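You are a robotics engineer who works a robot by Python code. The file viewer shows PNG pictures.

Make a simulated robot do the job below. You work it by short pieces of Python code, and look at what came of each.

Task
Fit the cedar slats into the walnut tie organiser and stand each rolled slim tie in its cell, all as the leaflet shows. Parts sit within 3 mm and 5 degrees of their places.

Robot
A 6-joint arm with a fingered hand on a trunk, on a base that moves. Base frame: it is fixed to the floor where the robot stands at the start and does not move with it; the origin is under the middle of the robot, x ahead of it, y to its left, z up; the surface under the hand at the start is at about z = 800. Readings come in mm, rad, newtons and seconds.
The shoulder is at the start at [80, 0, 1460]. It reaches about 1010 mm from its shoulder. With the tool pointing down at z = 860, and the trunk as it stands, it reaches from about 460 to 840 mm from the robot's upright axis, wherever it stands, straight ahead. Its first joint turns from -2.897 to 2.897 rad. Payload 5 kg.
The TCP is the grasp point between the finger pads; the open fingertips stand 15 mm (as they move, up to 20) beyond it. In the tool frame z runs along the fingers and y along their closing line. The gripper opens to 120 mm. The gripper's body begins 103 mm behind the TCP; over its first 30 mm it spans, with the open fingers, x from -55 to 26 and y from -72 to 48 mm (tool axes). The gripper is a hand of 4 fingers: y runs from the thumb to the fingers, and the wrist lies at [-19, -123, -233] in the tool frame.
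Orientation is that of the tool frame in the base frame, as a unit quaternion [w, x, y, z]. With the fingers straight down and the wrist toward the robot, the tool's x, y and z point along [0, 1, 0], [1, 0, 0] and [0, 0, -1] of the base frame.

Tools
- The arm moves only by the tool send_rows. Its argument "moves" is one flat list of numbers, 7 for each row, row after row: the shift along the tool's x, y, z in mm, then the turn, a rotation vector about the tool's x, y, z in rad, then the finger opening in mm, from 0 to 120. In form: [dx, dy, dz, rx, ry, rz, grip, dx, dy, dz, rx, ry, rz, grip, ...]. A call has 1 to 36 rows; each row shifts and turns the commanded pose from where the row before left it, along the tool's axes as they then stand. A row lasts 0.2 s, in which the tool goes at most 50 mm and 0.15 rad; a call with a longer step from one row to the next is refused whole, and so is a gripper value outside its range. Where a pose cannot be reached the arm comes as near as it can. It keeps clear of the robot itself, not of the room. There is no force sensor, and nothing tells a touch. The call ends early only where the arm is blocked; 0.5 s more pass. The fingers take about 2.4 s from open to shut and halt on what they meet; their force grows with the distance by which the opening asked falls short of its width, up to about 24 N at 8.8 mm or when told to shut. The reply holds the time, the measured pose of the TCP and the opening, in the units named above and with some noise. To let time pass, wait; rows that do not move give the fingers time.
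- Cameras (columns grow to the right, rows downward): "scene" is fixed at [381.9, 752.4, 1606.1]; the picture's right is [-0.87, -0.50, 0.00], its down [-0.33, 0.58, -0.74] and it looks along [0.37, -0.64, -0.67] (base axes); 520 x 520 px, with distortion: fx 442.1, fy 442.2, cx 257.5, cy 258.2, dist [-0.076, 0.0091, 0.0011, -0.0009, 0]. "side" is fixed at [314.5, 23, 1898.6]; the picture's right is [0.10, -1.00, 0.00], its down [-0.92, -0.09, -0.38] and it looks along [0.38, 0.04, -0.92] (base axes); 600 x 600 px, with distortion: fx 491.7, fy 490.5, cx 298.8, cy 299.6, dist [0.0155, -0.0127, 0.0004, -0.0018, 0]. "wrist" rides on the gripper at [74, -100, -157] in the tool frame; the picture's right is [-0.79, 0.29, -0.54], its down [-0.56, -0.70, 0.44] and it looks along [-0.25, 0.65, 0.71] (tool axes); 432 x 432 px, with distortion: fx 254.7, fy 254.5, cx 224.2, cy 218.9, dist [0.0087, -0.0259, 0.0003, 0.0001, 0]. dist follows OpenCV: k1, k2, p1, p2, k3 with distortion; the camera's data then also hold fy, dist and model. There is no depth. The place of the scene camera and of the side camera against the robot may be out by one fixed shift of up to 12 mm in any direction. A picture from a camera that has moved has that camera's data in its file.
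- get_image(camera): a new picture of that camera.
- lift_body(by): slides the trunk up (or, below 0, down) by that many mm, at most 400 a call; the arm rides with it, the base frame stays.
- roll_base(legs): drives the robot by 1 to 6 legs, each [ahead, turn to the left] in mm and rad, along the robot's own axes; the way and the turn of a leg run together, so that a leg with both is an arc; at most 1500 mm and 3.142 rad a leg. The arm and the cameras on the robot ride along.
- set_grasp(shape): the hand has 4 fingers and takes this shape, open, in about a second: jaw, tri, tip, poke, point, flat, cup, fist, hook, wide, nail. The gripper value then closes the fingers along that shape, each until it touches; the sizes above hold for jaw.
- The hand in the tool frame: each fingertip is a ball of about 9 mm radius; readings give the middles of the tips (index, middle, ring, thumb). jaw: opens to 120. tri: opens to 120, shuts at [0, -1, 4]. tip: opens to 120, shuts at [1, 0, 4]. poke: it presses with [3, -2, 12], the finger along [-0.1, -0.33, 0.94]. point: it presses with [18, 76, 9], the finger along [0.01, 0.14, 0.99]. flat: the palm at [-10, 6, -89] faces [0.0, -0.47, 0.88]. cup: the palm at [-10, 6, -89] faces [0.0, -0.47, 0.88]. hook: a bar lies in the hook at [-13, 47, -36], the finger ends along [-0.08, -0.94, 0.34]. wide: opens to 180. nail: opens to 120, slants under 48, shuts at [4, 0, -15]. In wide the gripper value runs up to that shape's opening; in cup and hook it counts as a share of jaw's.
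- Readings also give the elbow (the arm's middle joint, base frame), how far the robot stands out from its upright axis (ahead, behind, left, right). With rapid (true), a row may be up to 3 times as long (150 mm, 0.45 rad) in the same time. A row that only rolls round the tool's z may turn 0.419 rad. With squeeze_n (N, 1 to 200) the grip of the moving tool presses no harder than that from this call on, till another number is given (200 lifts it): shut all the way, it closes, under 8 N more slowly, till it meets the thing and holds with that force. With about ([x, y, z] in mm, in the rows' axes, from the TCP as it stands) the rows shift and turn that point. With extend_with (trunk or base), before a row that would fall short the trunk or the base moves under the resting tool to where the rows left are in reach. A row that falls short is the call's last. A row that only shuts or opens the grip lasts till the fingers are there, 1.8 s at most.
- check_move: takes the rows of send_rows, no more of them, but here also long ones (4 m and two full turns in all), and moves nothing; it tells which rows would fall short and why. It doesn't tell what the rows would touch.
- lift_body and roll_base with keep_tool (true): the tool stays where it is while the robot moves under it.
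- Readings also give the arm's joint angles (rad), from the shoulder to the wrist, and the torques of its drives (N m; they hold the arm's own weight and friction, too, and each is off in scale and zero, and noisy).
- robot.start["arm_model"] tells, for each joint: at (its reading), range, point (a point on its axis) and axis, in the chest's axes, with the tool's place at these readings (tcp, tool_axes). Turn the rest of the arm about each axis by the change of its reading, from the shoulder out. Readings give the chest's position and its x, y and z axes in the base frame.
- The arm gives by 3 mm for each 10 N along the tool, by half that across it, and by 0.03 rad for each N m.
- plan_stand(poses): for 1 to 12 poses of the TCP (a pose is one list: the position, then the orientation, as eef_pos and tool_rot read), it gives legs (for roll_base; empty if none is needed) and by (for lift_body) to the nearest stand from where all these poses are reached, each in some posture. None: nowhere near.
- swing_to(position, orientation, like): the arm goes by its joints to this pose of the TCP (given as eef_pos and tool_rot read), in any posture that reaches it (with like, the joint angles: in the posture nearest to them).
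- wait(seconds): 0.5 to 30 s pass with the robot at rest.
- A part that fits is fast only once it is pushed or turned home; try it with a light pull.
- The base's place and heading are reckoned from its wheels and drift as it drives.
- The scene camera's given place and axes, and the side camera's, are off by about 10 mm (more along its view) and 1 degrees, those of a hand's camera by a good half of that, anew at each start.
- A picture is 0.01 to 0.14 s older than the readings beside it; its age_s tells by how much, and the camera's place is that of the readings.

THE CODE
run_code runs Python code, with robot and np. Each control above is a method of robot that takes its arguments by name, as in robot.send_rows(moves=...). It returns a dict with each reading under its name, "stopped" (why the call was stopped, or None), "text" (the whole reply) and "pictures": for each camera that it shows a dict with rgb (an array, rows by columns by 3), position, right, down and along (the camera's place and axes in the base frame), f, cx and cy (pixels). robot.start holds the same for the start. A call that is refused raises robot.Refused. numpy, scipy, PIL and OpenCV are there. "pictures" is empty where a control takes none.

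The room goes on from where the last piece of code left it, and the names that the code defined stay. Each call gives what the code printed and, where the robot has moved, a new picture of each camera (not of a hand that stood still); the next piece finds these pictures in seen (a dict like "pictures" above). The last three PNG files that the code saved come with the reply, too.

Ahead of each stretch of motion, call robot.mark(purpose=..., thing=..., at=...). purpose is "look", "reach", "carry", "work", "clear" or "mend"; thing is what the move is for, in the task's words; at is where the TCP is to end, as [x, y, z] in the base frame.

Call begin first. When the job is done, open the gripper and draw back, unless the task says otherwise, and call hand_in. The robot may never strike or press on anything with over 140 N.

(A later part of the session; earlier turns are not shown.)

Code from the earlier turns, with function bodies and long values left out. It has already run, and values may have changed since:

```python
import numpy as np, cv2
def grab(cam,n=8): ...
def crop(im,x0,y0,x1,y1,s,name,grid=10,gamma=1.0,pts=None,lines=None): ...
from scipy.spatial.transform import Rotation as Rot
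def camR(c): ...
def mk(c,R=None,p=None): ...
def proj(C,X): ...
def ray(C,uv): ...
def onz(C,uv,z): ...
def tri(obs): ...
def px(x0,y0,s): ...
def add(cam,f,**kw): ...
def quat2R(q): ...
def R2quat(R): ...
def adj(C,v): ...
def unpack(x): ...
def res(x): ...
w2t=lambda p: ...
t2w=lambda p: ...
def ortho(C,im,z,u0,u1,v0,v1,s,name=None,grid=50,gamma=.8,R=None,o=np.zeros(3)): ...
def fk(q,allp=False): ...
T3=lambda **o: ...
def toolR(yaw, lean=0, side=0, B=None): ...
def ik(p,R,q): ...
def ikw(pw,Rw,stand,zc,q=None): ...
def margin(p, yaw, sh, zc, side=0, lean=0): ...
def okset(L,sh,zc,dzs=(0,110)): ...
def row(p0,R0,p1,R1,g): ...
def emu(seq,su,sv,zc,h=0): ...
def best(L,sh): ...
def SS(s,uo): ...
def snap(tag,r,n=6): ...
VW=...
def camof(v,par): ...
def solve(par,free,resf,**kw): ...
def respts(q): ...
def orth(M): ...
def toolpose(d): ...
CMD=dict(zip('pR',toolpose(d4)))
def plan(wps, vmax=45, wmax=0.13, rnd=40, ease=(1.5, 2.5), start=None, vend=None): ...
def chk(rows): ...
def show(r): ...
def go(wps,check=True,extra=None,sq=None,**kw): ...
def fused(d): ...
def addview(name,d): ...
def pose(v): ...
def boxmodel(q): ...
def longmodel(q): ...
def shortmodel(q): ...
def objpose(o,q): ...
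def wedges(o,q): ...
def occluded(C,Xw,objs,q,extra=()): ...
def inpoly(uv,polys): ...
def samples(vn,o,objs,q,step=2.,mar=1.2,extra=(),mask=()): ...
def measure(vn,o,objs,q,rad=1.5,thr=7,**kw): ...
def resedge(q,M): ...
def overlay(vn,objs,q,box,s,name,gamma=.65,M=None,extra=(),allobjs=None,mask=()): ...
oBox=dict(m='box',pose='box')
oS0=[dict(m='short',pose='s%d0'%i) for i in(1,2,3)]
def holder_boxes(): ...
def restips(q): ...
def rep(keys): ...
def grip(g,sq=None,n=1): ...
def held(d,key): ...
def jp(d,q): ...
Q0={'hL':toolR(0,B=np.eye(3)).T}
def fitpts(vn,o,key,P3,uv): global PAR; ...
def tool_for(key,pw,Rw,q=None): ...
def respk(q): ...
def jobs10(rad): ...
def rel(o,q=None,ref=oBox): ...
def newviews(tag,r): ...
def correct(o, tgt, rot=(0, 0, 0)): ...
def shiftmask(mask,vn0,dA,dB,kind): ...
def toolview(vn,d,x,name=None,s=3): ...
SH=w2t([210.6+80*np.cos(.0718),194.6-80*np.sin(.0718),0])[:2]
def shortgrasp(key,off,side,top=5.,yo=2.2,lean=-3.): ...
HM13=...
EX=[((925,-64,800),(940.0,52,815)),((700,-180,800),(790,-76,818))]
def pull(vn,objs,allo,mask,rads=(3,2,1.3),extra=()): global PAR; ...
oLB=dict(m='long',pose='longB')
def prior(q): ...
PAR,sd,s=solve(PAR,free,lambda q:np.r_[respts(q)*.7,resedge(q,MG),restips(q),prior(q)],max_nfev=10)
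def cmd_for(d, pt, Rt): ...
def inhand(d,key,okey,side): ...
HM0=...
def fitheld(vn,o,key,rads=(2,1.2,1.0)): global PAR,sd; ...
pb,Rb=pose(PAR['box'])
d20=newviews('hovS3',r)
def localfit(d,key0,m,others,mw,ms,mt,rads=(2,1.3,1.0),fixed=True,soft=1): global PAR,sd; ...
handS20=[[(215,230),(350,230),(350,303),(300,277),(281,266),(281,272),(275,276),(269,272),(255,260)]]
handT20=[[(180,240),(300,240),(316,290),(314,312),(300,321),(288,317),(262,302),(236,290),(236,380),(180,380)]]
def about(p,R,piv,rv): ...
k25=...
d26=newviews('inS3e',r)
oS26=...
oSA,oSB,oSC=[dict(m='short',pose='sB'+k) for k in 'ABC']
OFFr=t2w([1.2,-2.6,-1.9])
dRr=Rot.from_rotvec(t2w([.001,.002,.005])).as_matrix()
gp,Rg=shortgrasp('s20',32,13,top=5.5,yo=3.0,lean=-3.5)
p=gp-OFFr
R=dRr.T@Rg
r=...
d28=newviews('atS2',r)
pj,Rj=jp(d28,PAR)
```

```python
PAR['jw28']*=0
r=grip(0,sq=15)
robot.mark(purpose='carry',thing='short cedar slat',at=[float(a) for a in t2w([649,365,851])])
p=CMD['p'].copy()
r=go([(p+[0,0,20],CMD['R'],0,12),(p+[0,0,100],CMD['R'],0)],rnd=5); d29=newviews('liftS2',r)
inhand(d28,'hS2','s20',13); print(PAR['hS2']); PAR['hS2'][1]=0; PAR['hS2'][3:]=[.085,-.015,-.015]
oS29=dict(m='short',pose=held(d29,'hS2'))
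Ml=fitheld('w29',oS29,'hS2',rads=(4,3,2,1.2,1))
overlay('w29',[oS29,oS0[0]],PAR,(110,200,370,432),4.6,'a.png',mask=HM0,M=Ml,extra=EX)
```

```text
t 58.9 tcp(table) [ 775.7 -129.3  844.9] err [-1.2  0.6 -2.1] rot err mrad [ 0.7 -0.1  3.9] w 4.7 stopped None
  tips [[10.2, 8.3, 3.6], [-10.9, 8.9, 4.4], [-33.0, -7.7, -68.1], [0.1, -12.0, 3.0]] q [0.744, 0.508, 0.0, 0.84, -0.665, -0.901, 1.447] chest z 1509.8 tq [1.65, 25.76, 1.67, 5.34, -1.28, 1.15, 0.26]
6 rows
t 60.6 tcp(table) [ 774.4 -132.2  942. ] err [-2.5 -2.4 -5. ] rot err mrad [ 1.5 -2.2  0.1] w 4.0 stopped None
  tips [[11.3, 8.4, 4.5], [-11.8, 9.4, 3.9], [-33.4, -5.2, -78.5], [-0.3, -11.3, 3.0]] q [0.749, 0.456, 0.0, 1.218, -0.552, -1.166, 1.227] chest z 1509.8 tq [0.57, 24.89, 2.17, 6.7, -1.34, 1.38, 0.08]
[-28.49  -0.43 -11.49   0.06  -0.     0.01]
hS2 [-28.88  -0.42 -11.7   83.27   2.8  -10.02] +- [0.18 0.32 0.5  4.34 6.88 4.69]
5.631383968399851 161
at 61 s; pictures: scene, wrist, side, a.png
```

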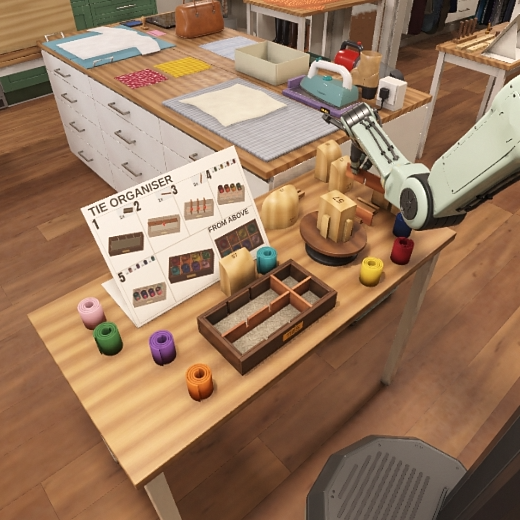

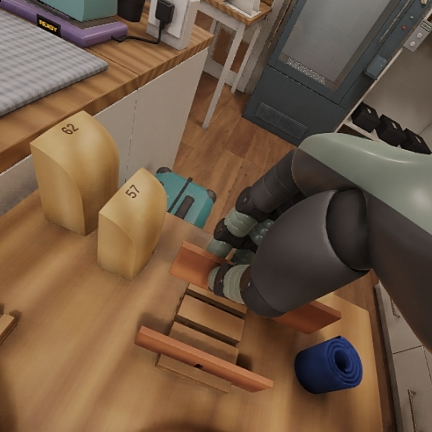

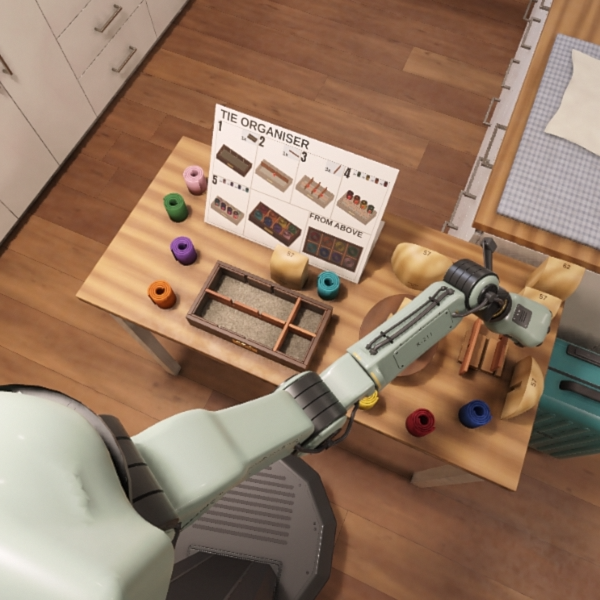

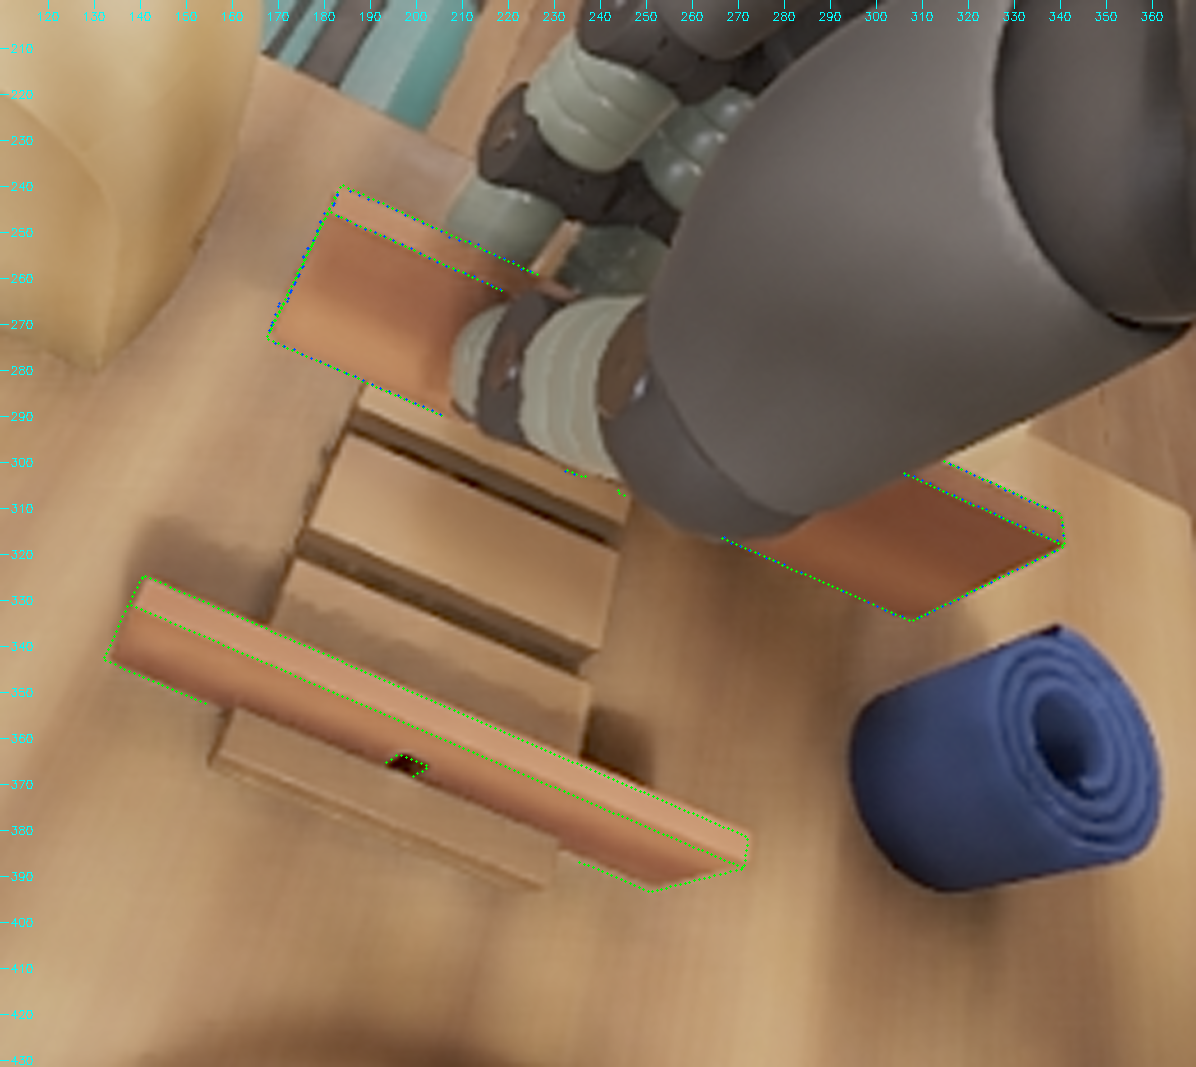

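```python
OFFb=t2w([-1.8,-3.0,-1.8])
ph,Rh=tool_for('hS2',pb+Rb@np.array([0,0,43.4+8.5]),Rb); ph=ph-OFFb; print(w2t(ph))
r=go([(t2w([778,-60,1020]),Rh,0),(t2w([745,130,1020]),Rh,0),(ph+[0,0,35],Rh,0),(ph,Rh,0,22)],rnd=[45,60,20]); d30=newviews('hovS2',r)
oS30=dict(m='short',pose=held(d30,'hS2')); IN=[oBox,oLB,oSA]
overlay('w30',[oS30]+IN,PAR,(100,150,432,432),3.6,'a.png',mask=HM0)
overlay('scene30',[oS30]+IN,PAR,(190,230,350,385),7,'b.png',gamma=.8); overlay('side30',[oS30]+IN,PAR,(175,240,355,380),6,'c.png',gamma=.8)
```

```text
[649.38 367.93 904.67]
17 rows
t 64.3 tcp(table) [647.2 366.9 902.2] err [-2.1 -1.  -2.5] rot err mrad [-1.6 -1.  -2.8] w 2.5 stopped None
  tips [[11.3, 8.4, 4.5], [-10.5, 9.3, 3.4], [-33.4, -5.2, -78.5], [-0.3, -11.3, 3.0]] q [-0.33, 0.138, 0.0, 1.553, -0.747, -1.895, 2.075] chest z 1509.8 tq [0.76, 16.18, 1.5, 4.8, -1.4, 0.03, 0.1]
at 64 s; pictures: scene, wrist, side, a.png, b.png, c.png
```

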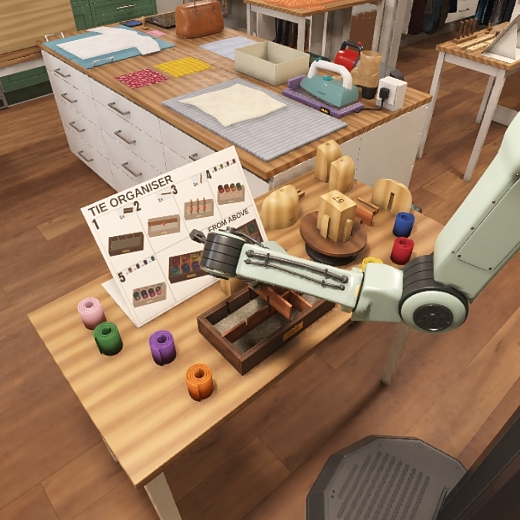

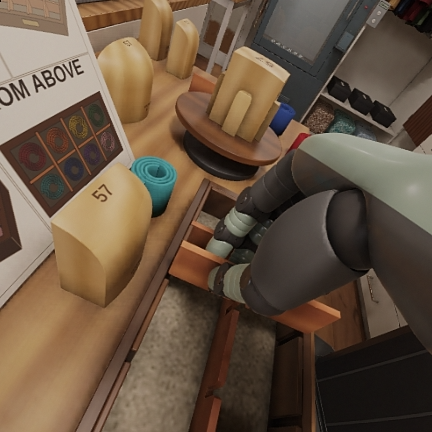

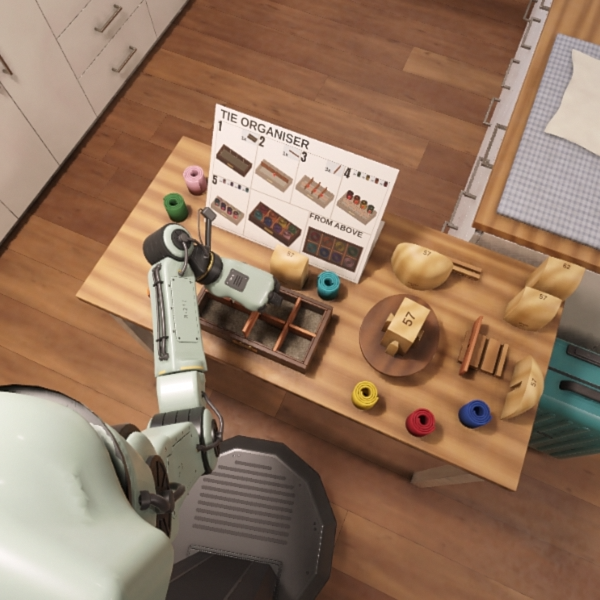

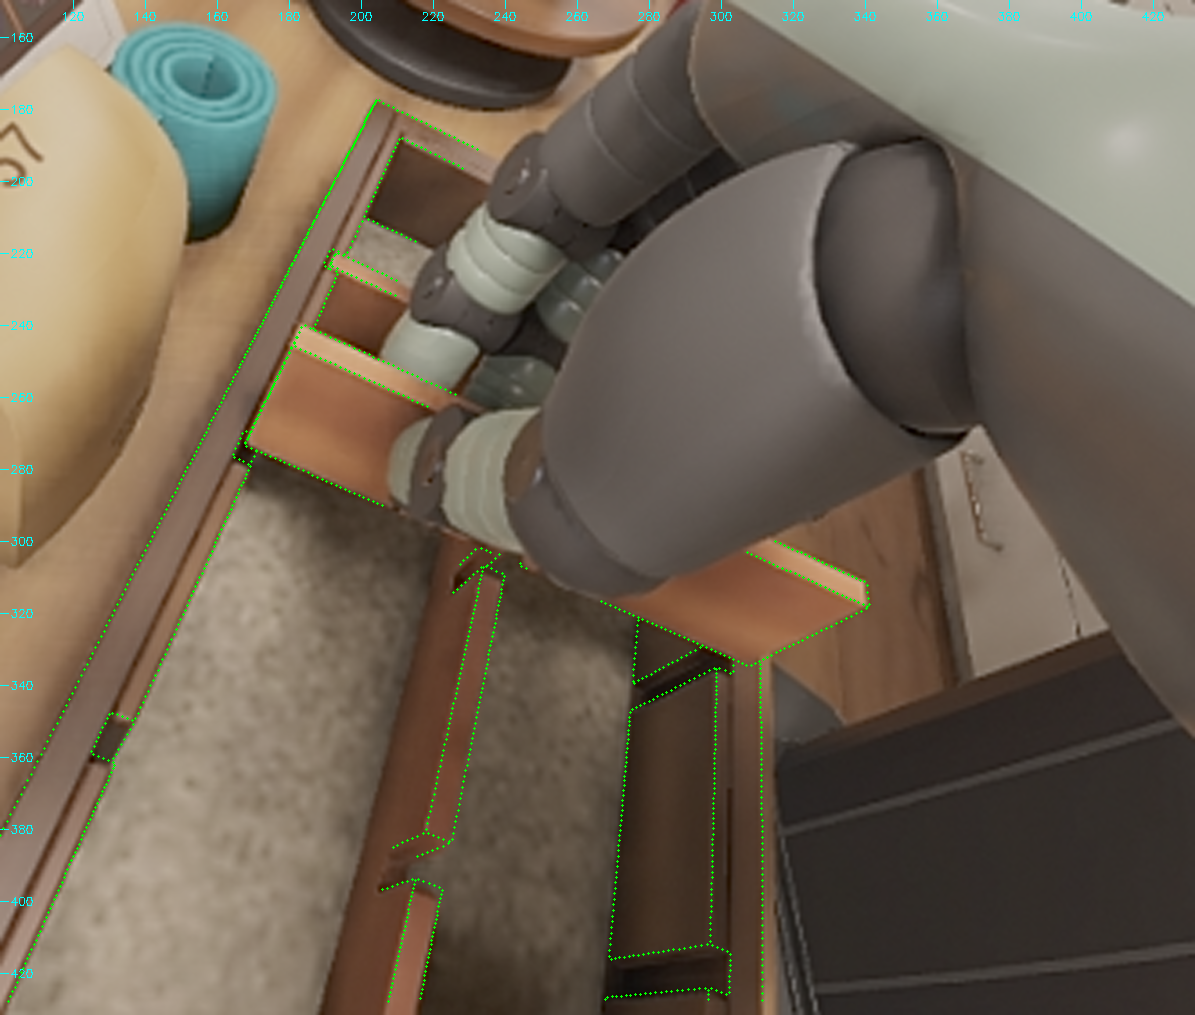

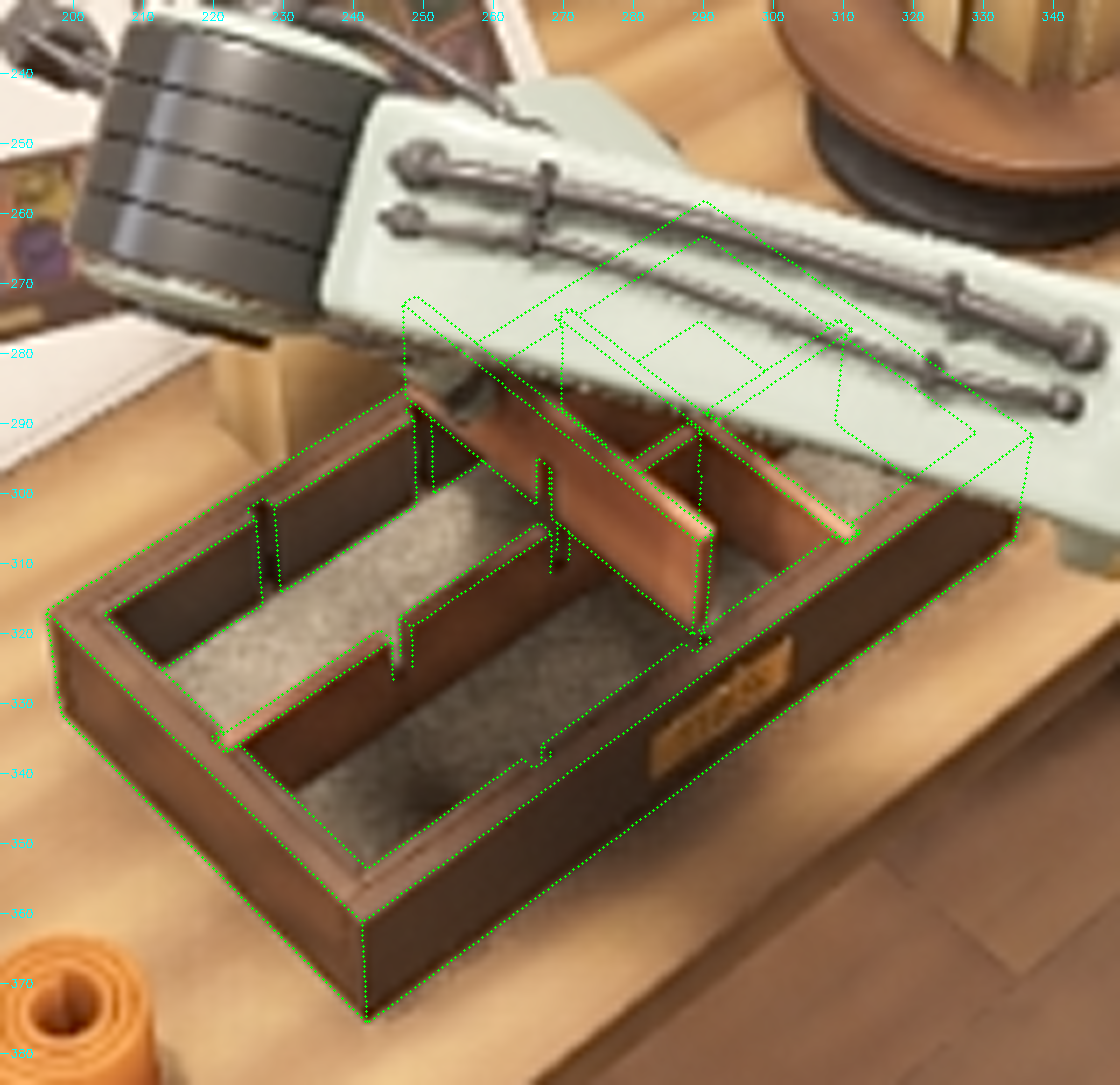

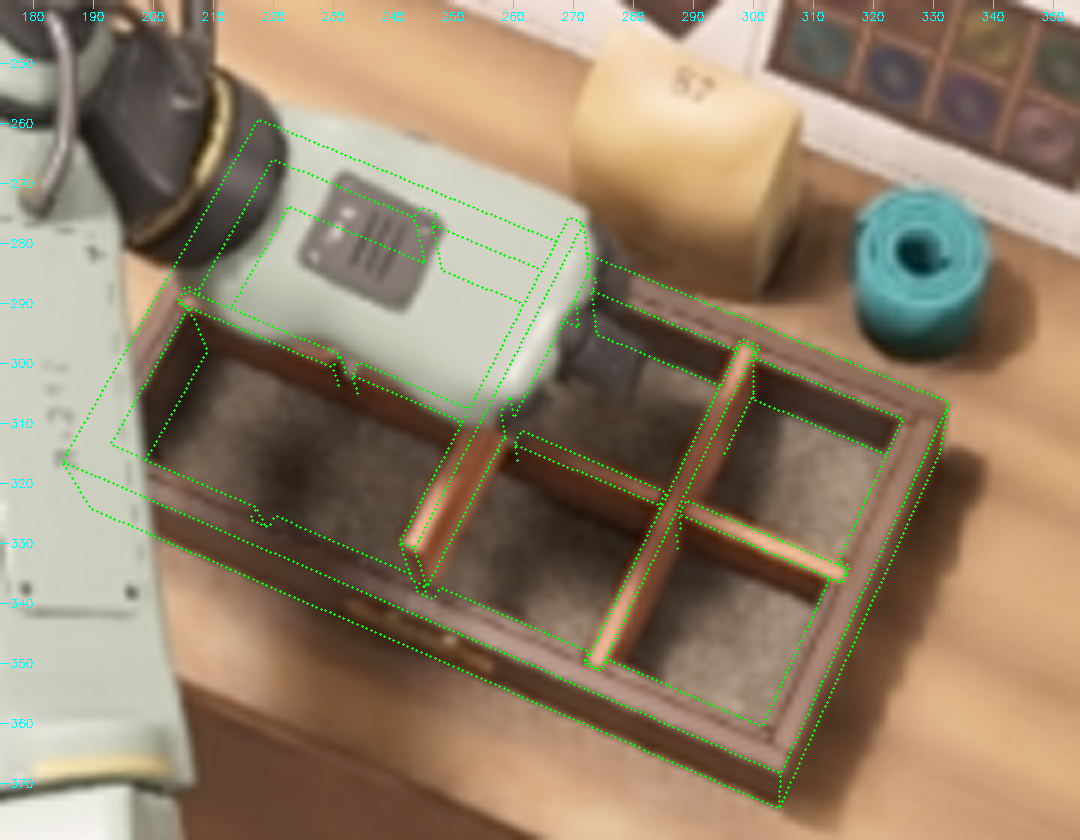

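```python
def localfit2(d,key0,others,mw,ms,mt,rads=(2.5,1.8,1.2,1.0),fitlong=False):
    global PAR,sd
    n=d['n']; key='h%d'%n; PAR[key]=PAR[key0].copy(); Q0[key]=Q0[key0]; o=dict(m='short',pose=held(d,key)); O=[o]+others; j=VW[d['vn']]['jit']; h0=PAR[key0].copy(); l0=PAR['longB'].copy()
    for rad in rads:
        Ml=[measure(d['vn'],x,O,PAR,rad=rad,mask=mw,thr=4) for x in ([o,oBox,oLB])]
        Ml+=[measure('scene%d'%n,o,O,PAR,rad=1.1,mask=ms),measure('side%d'%n,o,O,PAR,rad=1.1,mask=mt)]
        PAR,sd,s=solve(PAR,[key,j]+(['longB'] if fitlong else []),lambda q:np.r_[resedge(q,Ml),q[j]/([.0015]*3+[.8]*3),(q[key]-h0)/np.array([1,1,1,.02,.03,.02]),(q['longB']-l0)/[.5,.5,.05,.0002,.02,.004]],max_nfev=15)
    rep([key,j]); print('cost',s.cost,len(s.fun),'rel',*rel(o)); 
    if fitlong: print('long',*rel(oLB))
    p,R=objpose(o,PAR); pb,Rb=pose(PAR['box']); print('bottom ends: far',Rb.T@(p+R@[69,0,-43.4]-pb),'near',Rb.T@(p+R@[-69,0,-43.4]-pb))
    return o,key,Ml
handS30=[[(195,230),(350,230),(350,309),(262,284),(262,288),(256,292),(250,287),(246,280),(200,276)]]
handT30=[[(175,240),(230,250),(280,275),(284,305),(266,311),(256,313),(205,295),(205,380),(175,380)]]
oS30,k30,M30=localfit2(d30,'hS2',IN,HM0,handS30,handT30,fitlong=True)
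```

```text
h30 [-28.59   0.09 -10.63  77.32  -1.96  -9.19] +- [0.1  0.18 0.29 2.92 4.17 2.9 ]
jw30 [ 4.85  1.   -2.26  0.1  -2.19  0.66] +- [1.08 1.45 0.64 0.3  0.26 0.3 ]
cost 63.227724646134206 886 rel [ 0.39 -0.23 51.1 ] [-2.44  6.46 -5.88]
long [-0.43 -0.3   0.2 ] [ 0.07 -8.87 -0.93]
bottom ends: far [69.11 -0.74  7.25] near [-68.89   0.07   8.14]
at 64 s; pictures: none, as the robot has not moved
```

```python
p,R=correct(oS30,(-.1,-.1,45.1))
r=go([(p+[0,0,3],R,0,3),(p,R,0,3)],ease=(.5,.5),rnd=.5); d31=newviews('hovS2b',r)
oS31,k31,M31=localfit2(d31,k30,IN,HM0,shiftmask(handS30,0,d30,d31,'scene'),shiftmask(handT30,0,d30,d31,'side'))
overlay('w31',[oS31]+IN,PAR,(150,250,200,300),16,'a.png',mask=HM0,gamma=.55);overlay('w31',[oS31]+IN,PAR,(270,295,345,355),14,'b.png',mask=HM0,gamma=.5)
```

```text
3 rows
t 65.1 tcp(table) [647.  365.1 896.5] err [-1.9 -3.1 -2.4] rot err mrad [3.6 1.2 2.6] w 2.5 stopped None
  tips [[11.3, 8.4, 4.5], [-10.5, 9.3, 3.4], [-33.4, -5.2, -78.5], [-0.3, -11.3, 3.0]] q [-0.33, 0.131, 0.0, 1.548, -0.74, -1.874, 2.082] chest z 1509.8 tq [1.36, 15.73, 1.66, 4.97, -1.53, 0.03, 0.11]
h31 [-28.72   0.2  -10.47  77.67  -3.34  -8.24] +- [0.1  0.17 0.27 2.89 4.09 2.81]
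jw31 [ 3.32  0.73 -2.42  0.1  -1.    0.63] +- [1.04 1.22 0.61 0.24 0.26 0.23]
cost 62.86859852180158 873 rel [ 0.71 -0.12 44.92] [4.65 2.05 3.03]
bottom ends: far [69.62  0.29  1.38] near [-68.38  -0.12   1.66]
at 65 s; pictures: scene, wrist, side, a.png, b.png
```

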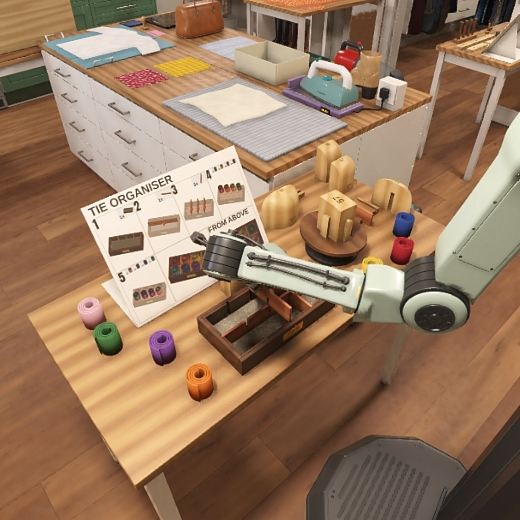

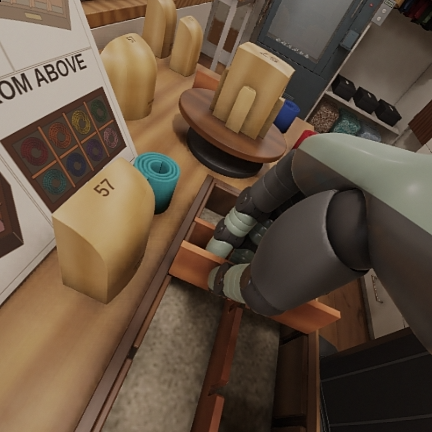

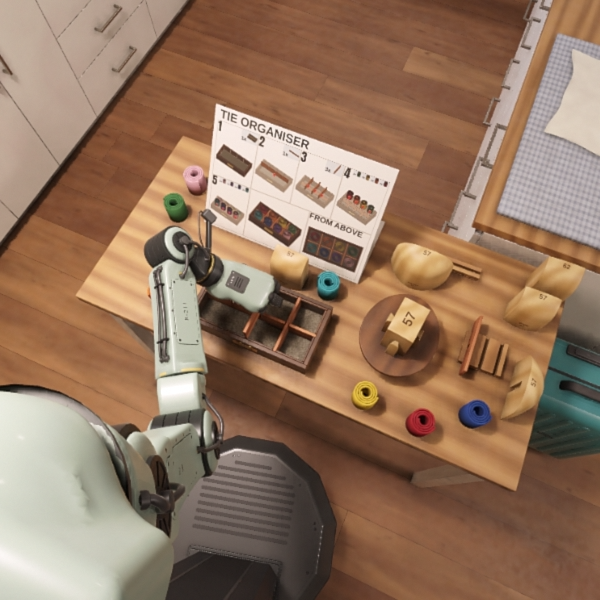

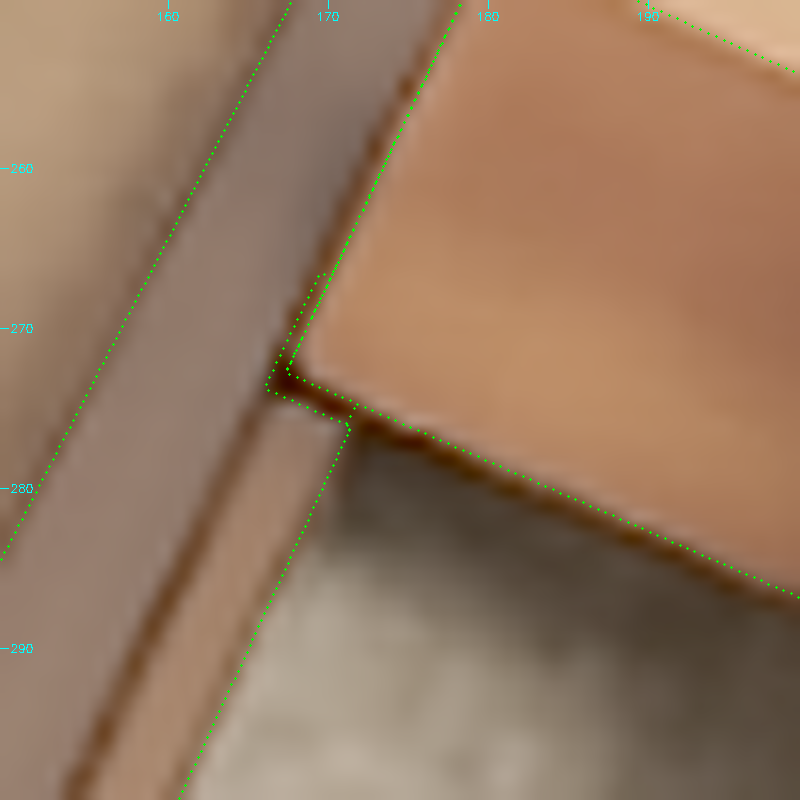

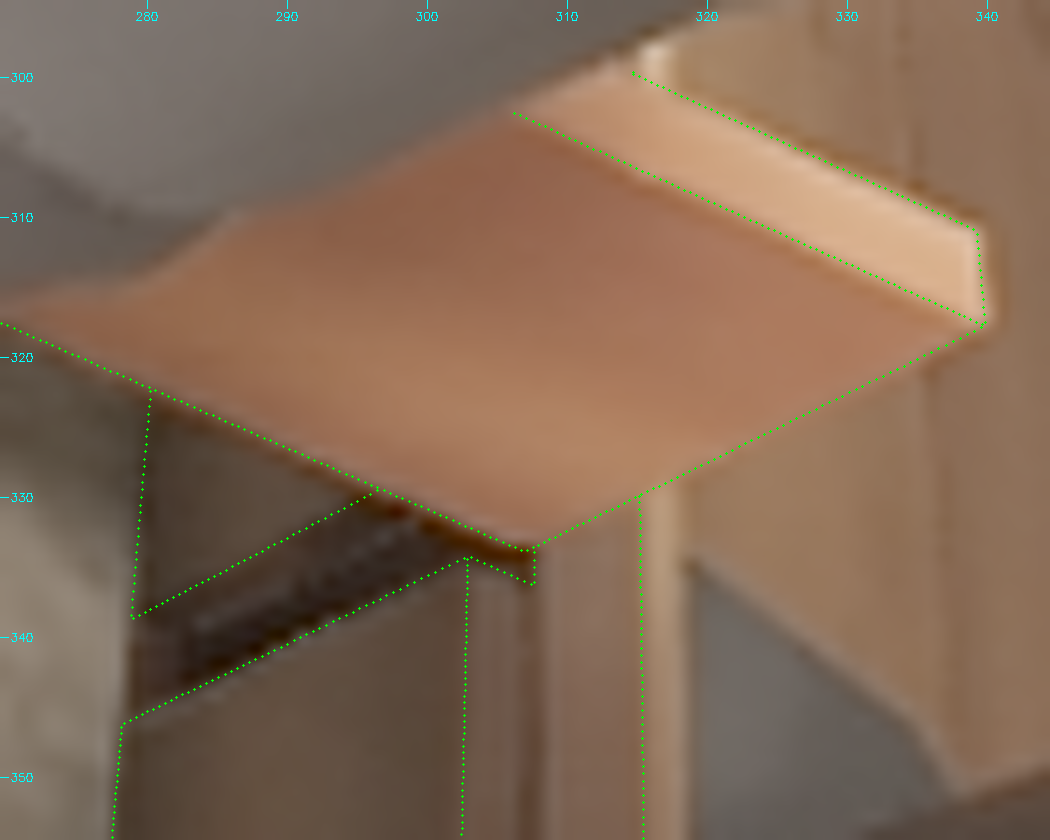

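```python
p=CMD['p']+Rb@[-.3,-.15,-1]
r=go([(p,CMD['R'],0,1.5),(p+Rb@[-.2,0,-5],CMD['R'],0,2.5)],ease=(.5,.5),rnd=.1); d32=newviews('inS2',r)
oS32,k32,M32=localfit2(d32,k31,IN,HM0,shiftmask(handS30,0,d30,d32,'scene'),shiftmask(handT30,0,d30,d32,'side'))
overlay('w32',[oS32]+IN,PAR,(150,220,360,370),5.7,'a.png',mask=HM0,gamma=.55)
```

```text
4 rows
t 66.2 tcp(table) [646.4 366.5 891.4] err [-2.  -1.6 -1.5] rot err mrad [ 3.9 -0.8  2.7] w 2.5 stopped None
  tips [[11.3, 8.4, 4.5], [-10.5, 9.3, 3.4], [-33.4, -5.2, -78.5], [-0.3, -11.3, 3.0]] q [-0.332, 0.127, 0.0, 1.536, -0.738, -1.862, 2.094] chest z 1509.9 tq [1.05, 15.87, 1.62, 5.19, -1.17, -0.37, 0.05]
h32 [-28.35   0.19 -10.61  77.49  -7.86  -7.62] +- [0.11 0.2  0.31 2.95 4.65 3.14]
jw32 [ 3.25  1.17 -3.61 -0.36 -1.44  0.41] +- [0.98 1.34 0.59 0.26 0.23 0.24]
cost 66.65172606593376 862 rel [-0.33 -0.5  39.56] [3.82 5.79 1.98]
bottom ends: far [68.42 -0.2  -4.24] near [-69.58  -0.47  -3.44]
at 66 s; pictures: scene, wrist, side, a.png
```

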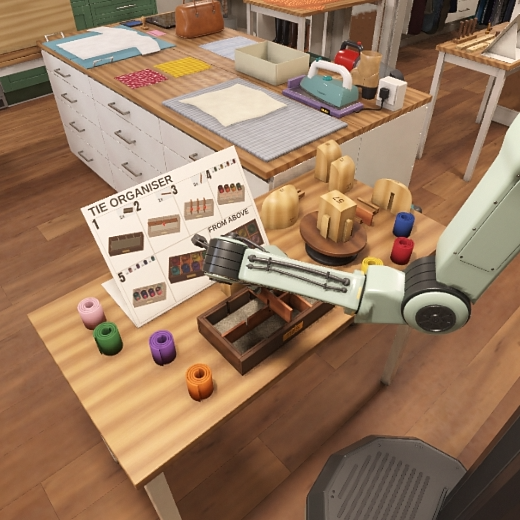

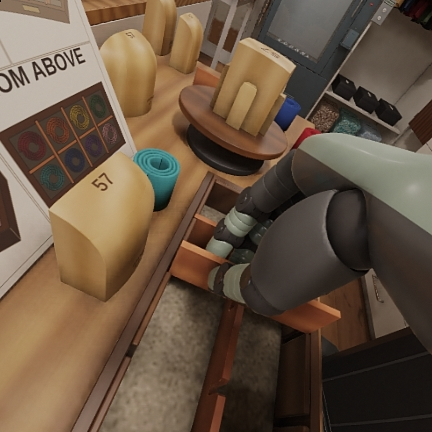

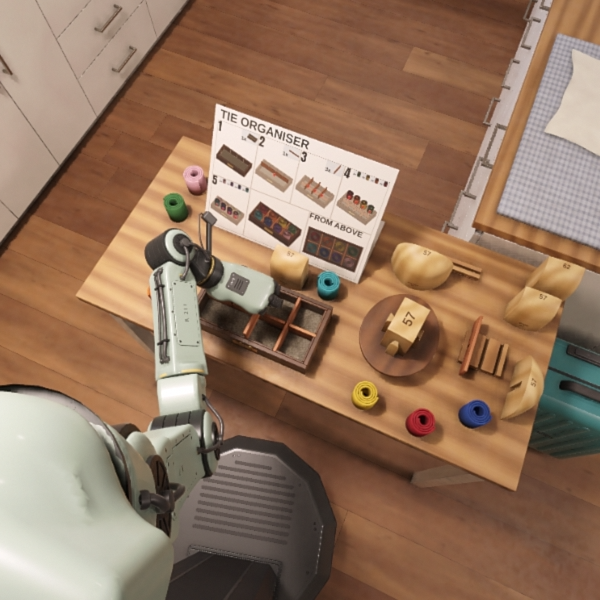

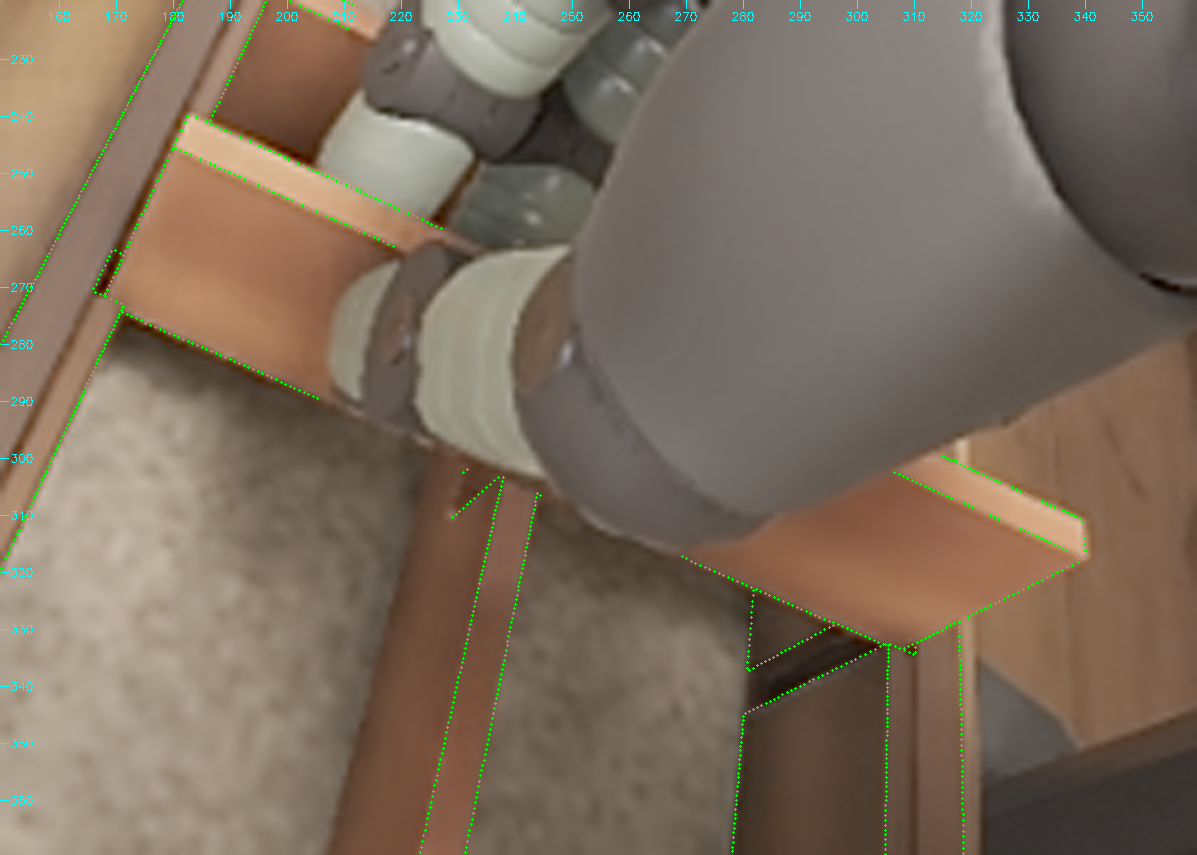

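```python
r=go([(CMD['p']+Rb@[0,.1,-23],CMD['R'],0,6)],ease=(.7,1)); d33=newviews('inS2b',r)
oS33,k33,M33=localfit2(d33,k32,IN,HM0,shiftmask(handS30,0,d30,d33,'scene'),shiftmask(handT30,0,d30,d33,'side'))
t,a=rel(oS33)
if t[2]<18 and abs(a[1])<25 and np.abs(PAR[k33][:3]-PAR[k32][:3]).max()<1.2:
    r=go([(CMD['p']+[0,0,-(t[2]-1.0)],CMD['R'],0,7)],ease=(.5,1))
    robot.mark(purpose='clear',thing='short cedar slat',at=[float(a) for a in CMD['p']+[0,0,60]])
    r=grip(14); d34=newviews('relS2',r); IN=[oBox,oLB,oSA,oSB]
    pull('w34',[oBox,oLB],IN,HM13,rads=(2,1.3))
    overlay('w34',IN,PAR,(150,170,380,380),5.2,'a.png',mask=HM13,gamma=.55)
else: overlay('w33',[oS33]+IN,PAR,(150,220,360,370),5.7,'a.png',mask=HM0,gamma=.55)
```

```text
5 rows
t 67.6 tcp(table) [646.9 365.8 867.7] err [-1.5 -2.4 -2.2] rot err mrad [ 3.9 -0.8  2.7] w 2.5 stopped None
  tips [[11.3, 8.4, 4.5], [-10.5, 9.3, 3.4], [-33.4, -5.2, -78.5], [-0.3, -11.3, 3.0]] q [-0.328, 0.133, 0.0, 1.463, -0.726, -1.812, 2.14] chest z 1509.8 tq [0.79, 15.38, 1.5, 4.74, -1.54, -0.01, 0.15]
h33 [-28.68   0.36 -10.1   75.13 -17.98   4.  ] +- [0.13 0.28 0.44 4.09 7.65 5.23]
jw33 [ 5.32 -3.14 -1.43 -0.91 -1.48  1.48] +- [1.03 1.61 0.56 0.27 0.23 0.25]
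cost 91.31711971695707 850 rel [ 0.22 -1.13 16.51] [  7.55  12.11 -10.53]
bottom ends: far [ 68.69  -1.52 -27.73] near [-69.29  -0.08 -26.05]
3 rows
t 68.5 tcp(table) [646.3 366.  852.3] err [-2.1 -2.2 -2.1] rot err mrad [ 3.9 -0.8  2.7] w 2.7 stopped None
  tips [[11.3, 8.4, 4.5], [-10.5, 9.3, 3.4], [-33.4, -5.2, -78.5], [-0.3, -11.3, 3.0]] q [-0.332, 0.136, 0.0, 1.41, -0.719, -1.777, 2.175] chest z 1509.8 tq [0.21, 15.66, 1.24, 5.33, -1.46, -0.1, 0.12]
t 70.0 tcp(table) [646.2 366.  852.5] err [-2.2 -2.2 -1.9] rot err mrad [3.6 1.2 2.6] w 14.6 stopped None
  tips [[10.8, 16.2, 5.0], [-11.6, 15.7, 3.5], [-33.5, -6.6, -67.4], [0.5, -17.1, 2.4]] q [-0.332, 0.136, 0.0, 1.412, -0.717, -1.777, 2.173] chest z 1509.8 tq [1.36, 16.54, 1.33, 4.65, -1.49, -0.21, 0.19]
w34 [ 2.22  0.66 -1.81  0.1  -1.15  0.53] 74.34869715244798 625
at 70 s; pictures: scene, wrist, side, a.png
```

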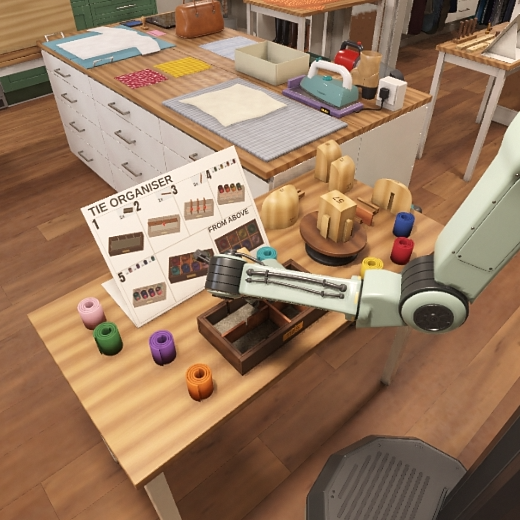

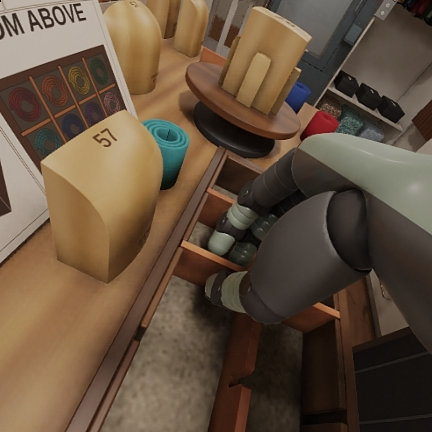

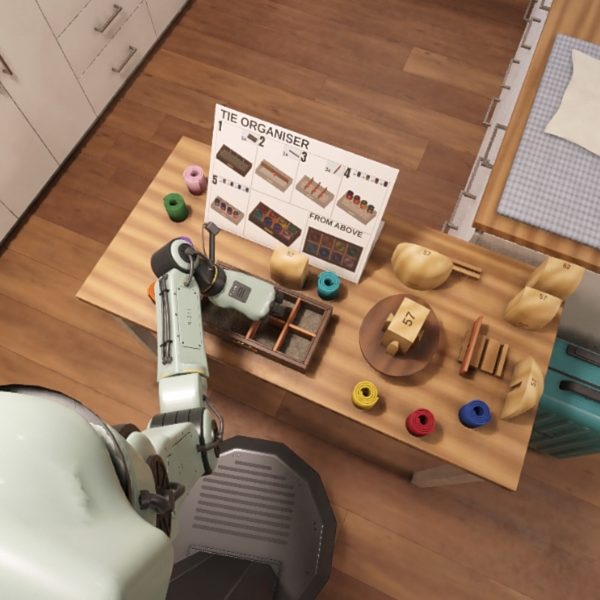

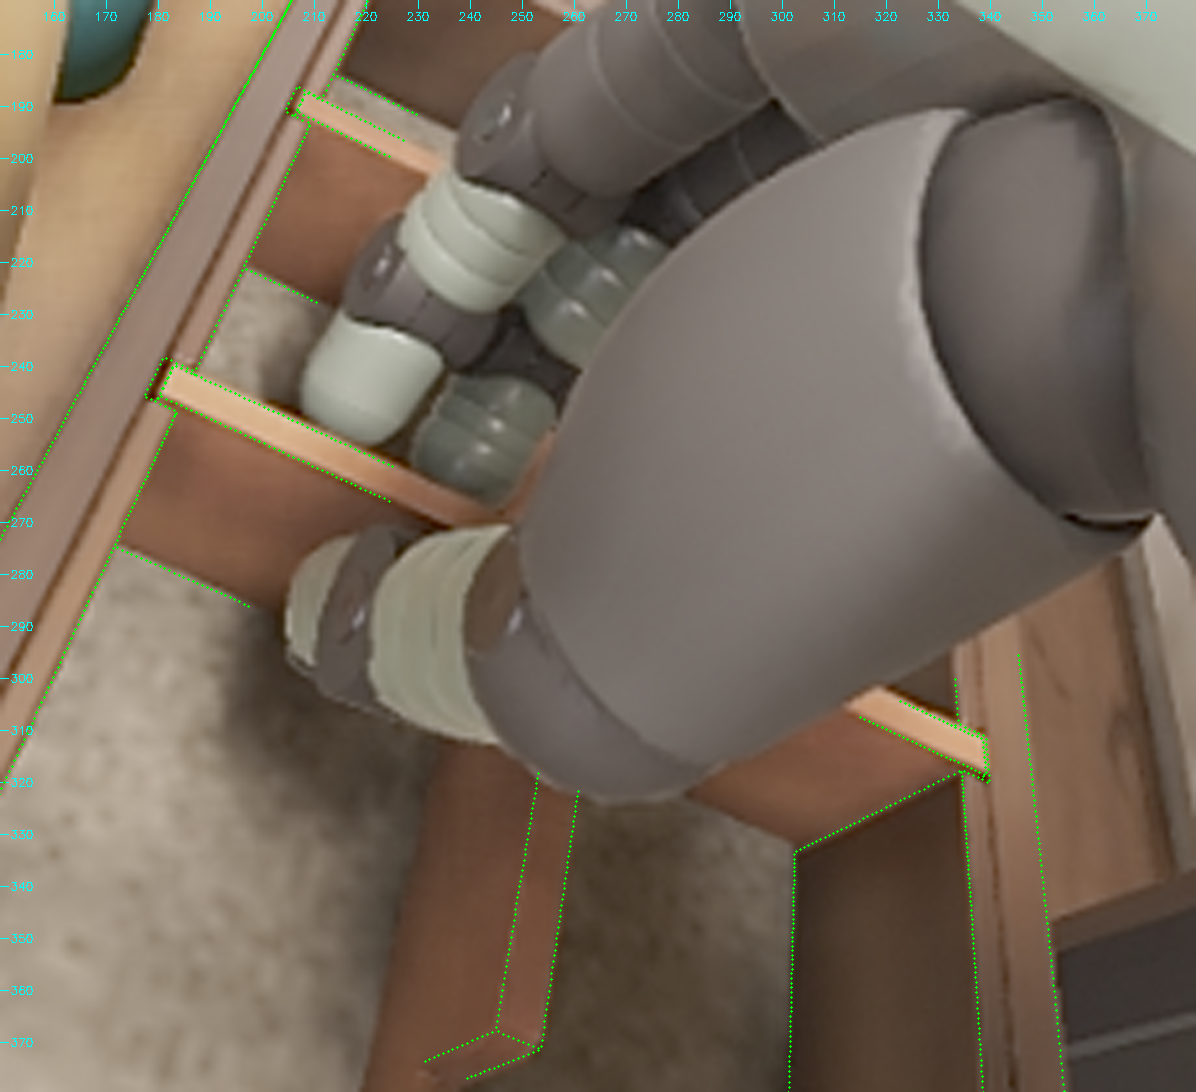

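```python
gp,Rg=shortgrasp('s10',32,16,top=6.5,yo=1.5,lean=-4); p=gp-t2w([-1.,-.3,-2]); R=Rg
robot.mark(purpose='reach',thing='short cedar slat',at=[float(a) for a in gp])
p0=CMD['p'].copy()
r=go([(p0+[0,0,40],CMD['R'],14,25),(t2w([700,250,965]),R,18),(t2w([755,135,1000]),R,18),(t2w([777,-45,1000]),R,18),(p+[0,0,75],R,18),(p+[0,0,22],R,18,30),(p,R,18,14)],rnd=[18,35,50,40,30,5],ease=(1.5,1.5)); d35=newviews('atS1',r)
M35=pull('w35',oS0[:1],oS0[:1],HM13,extra=EX); pj,Rj=jp(d35,PAR); print(w2t(pj-gp))
overlay('w35',oS0[:1],PAR,(110,180,380,400),4.4,'a.png',extra=EX,mask=HM13)
```

```text
19 rows
t 74.2 tcp(table) [780.8 -99.4 844.3] err [ 1.9 -2.7 -1.5] rot err mrad [-2.7 -0.2  2.3] w 18.7 stopped None
  tips [[11.6, 17.5, 5.2], [-11.7, 17.2, 3.8], [-33.3, -7.5, -66.0], [0.0, -18.7, 3.2]] q [0.7, 0.435, 0.0, 0.941, -0.674, -0.901, 1.494] chest z 1509.8 tq [0.83, 23.41, 1.07, 5.95, -1.18, 0.97, 0.07]
w35 [ 1.92 -2.94 -7.21  0.3  -1.73  0.32] 3.9491107023293823 122
[ 2.29 -3.44  0.56]
at 74 s; pictures: scene, wrist, side, a.png
```

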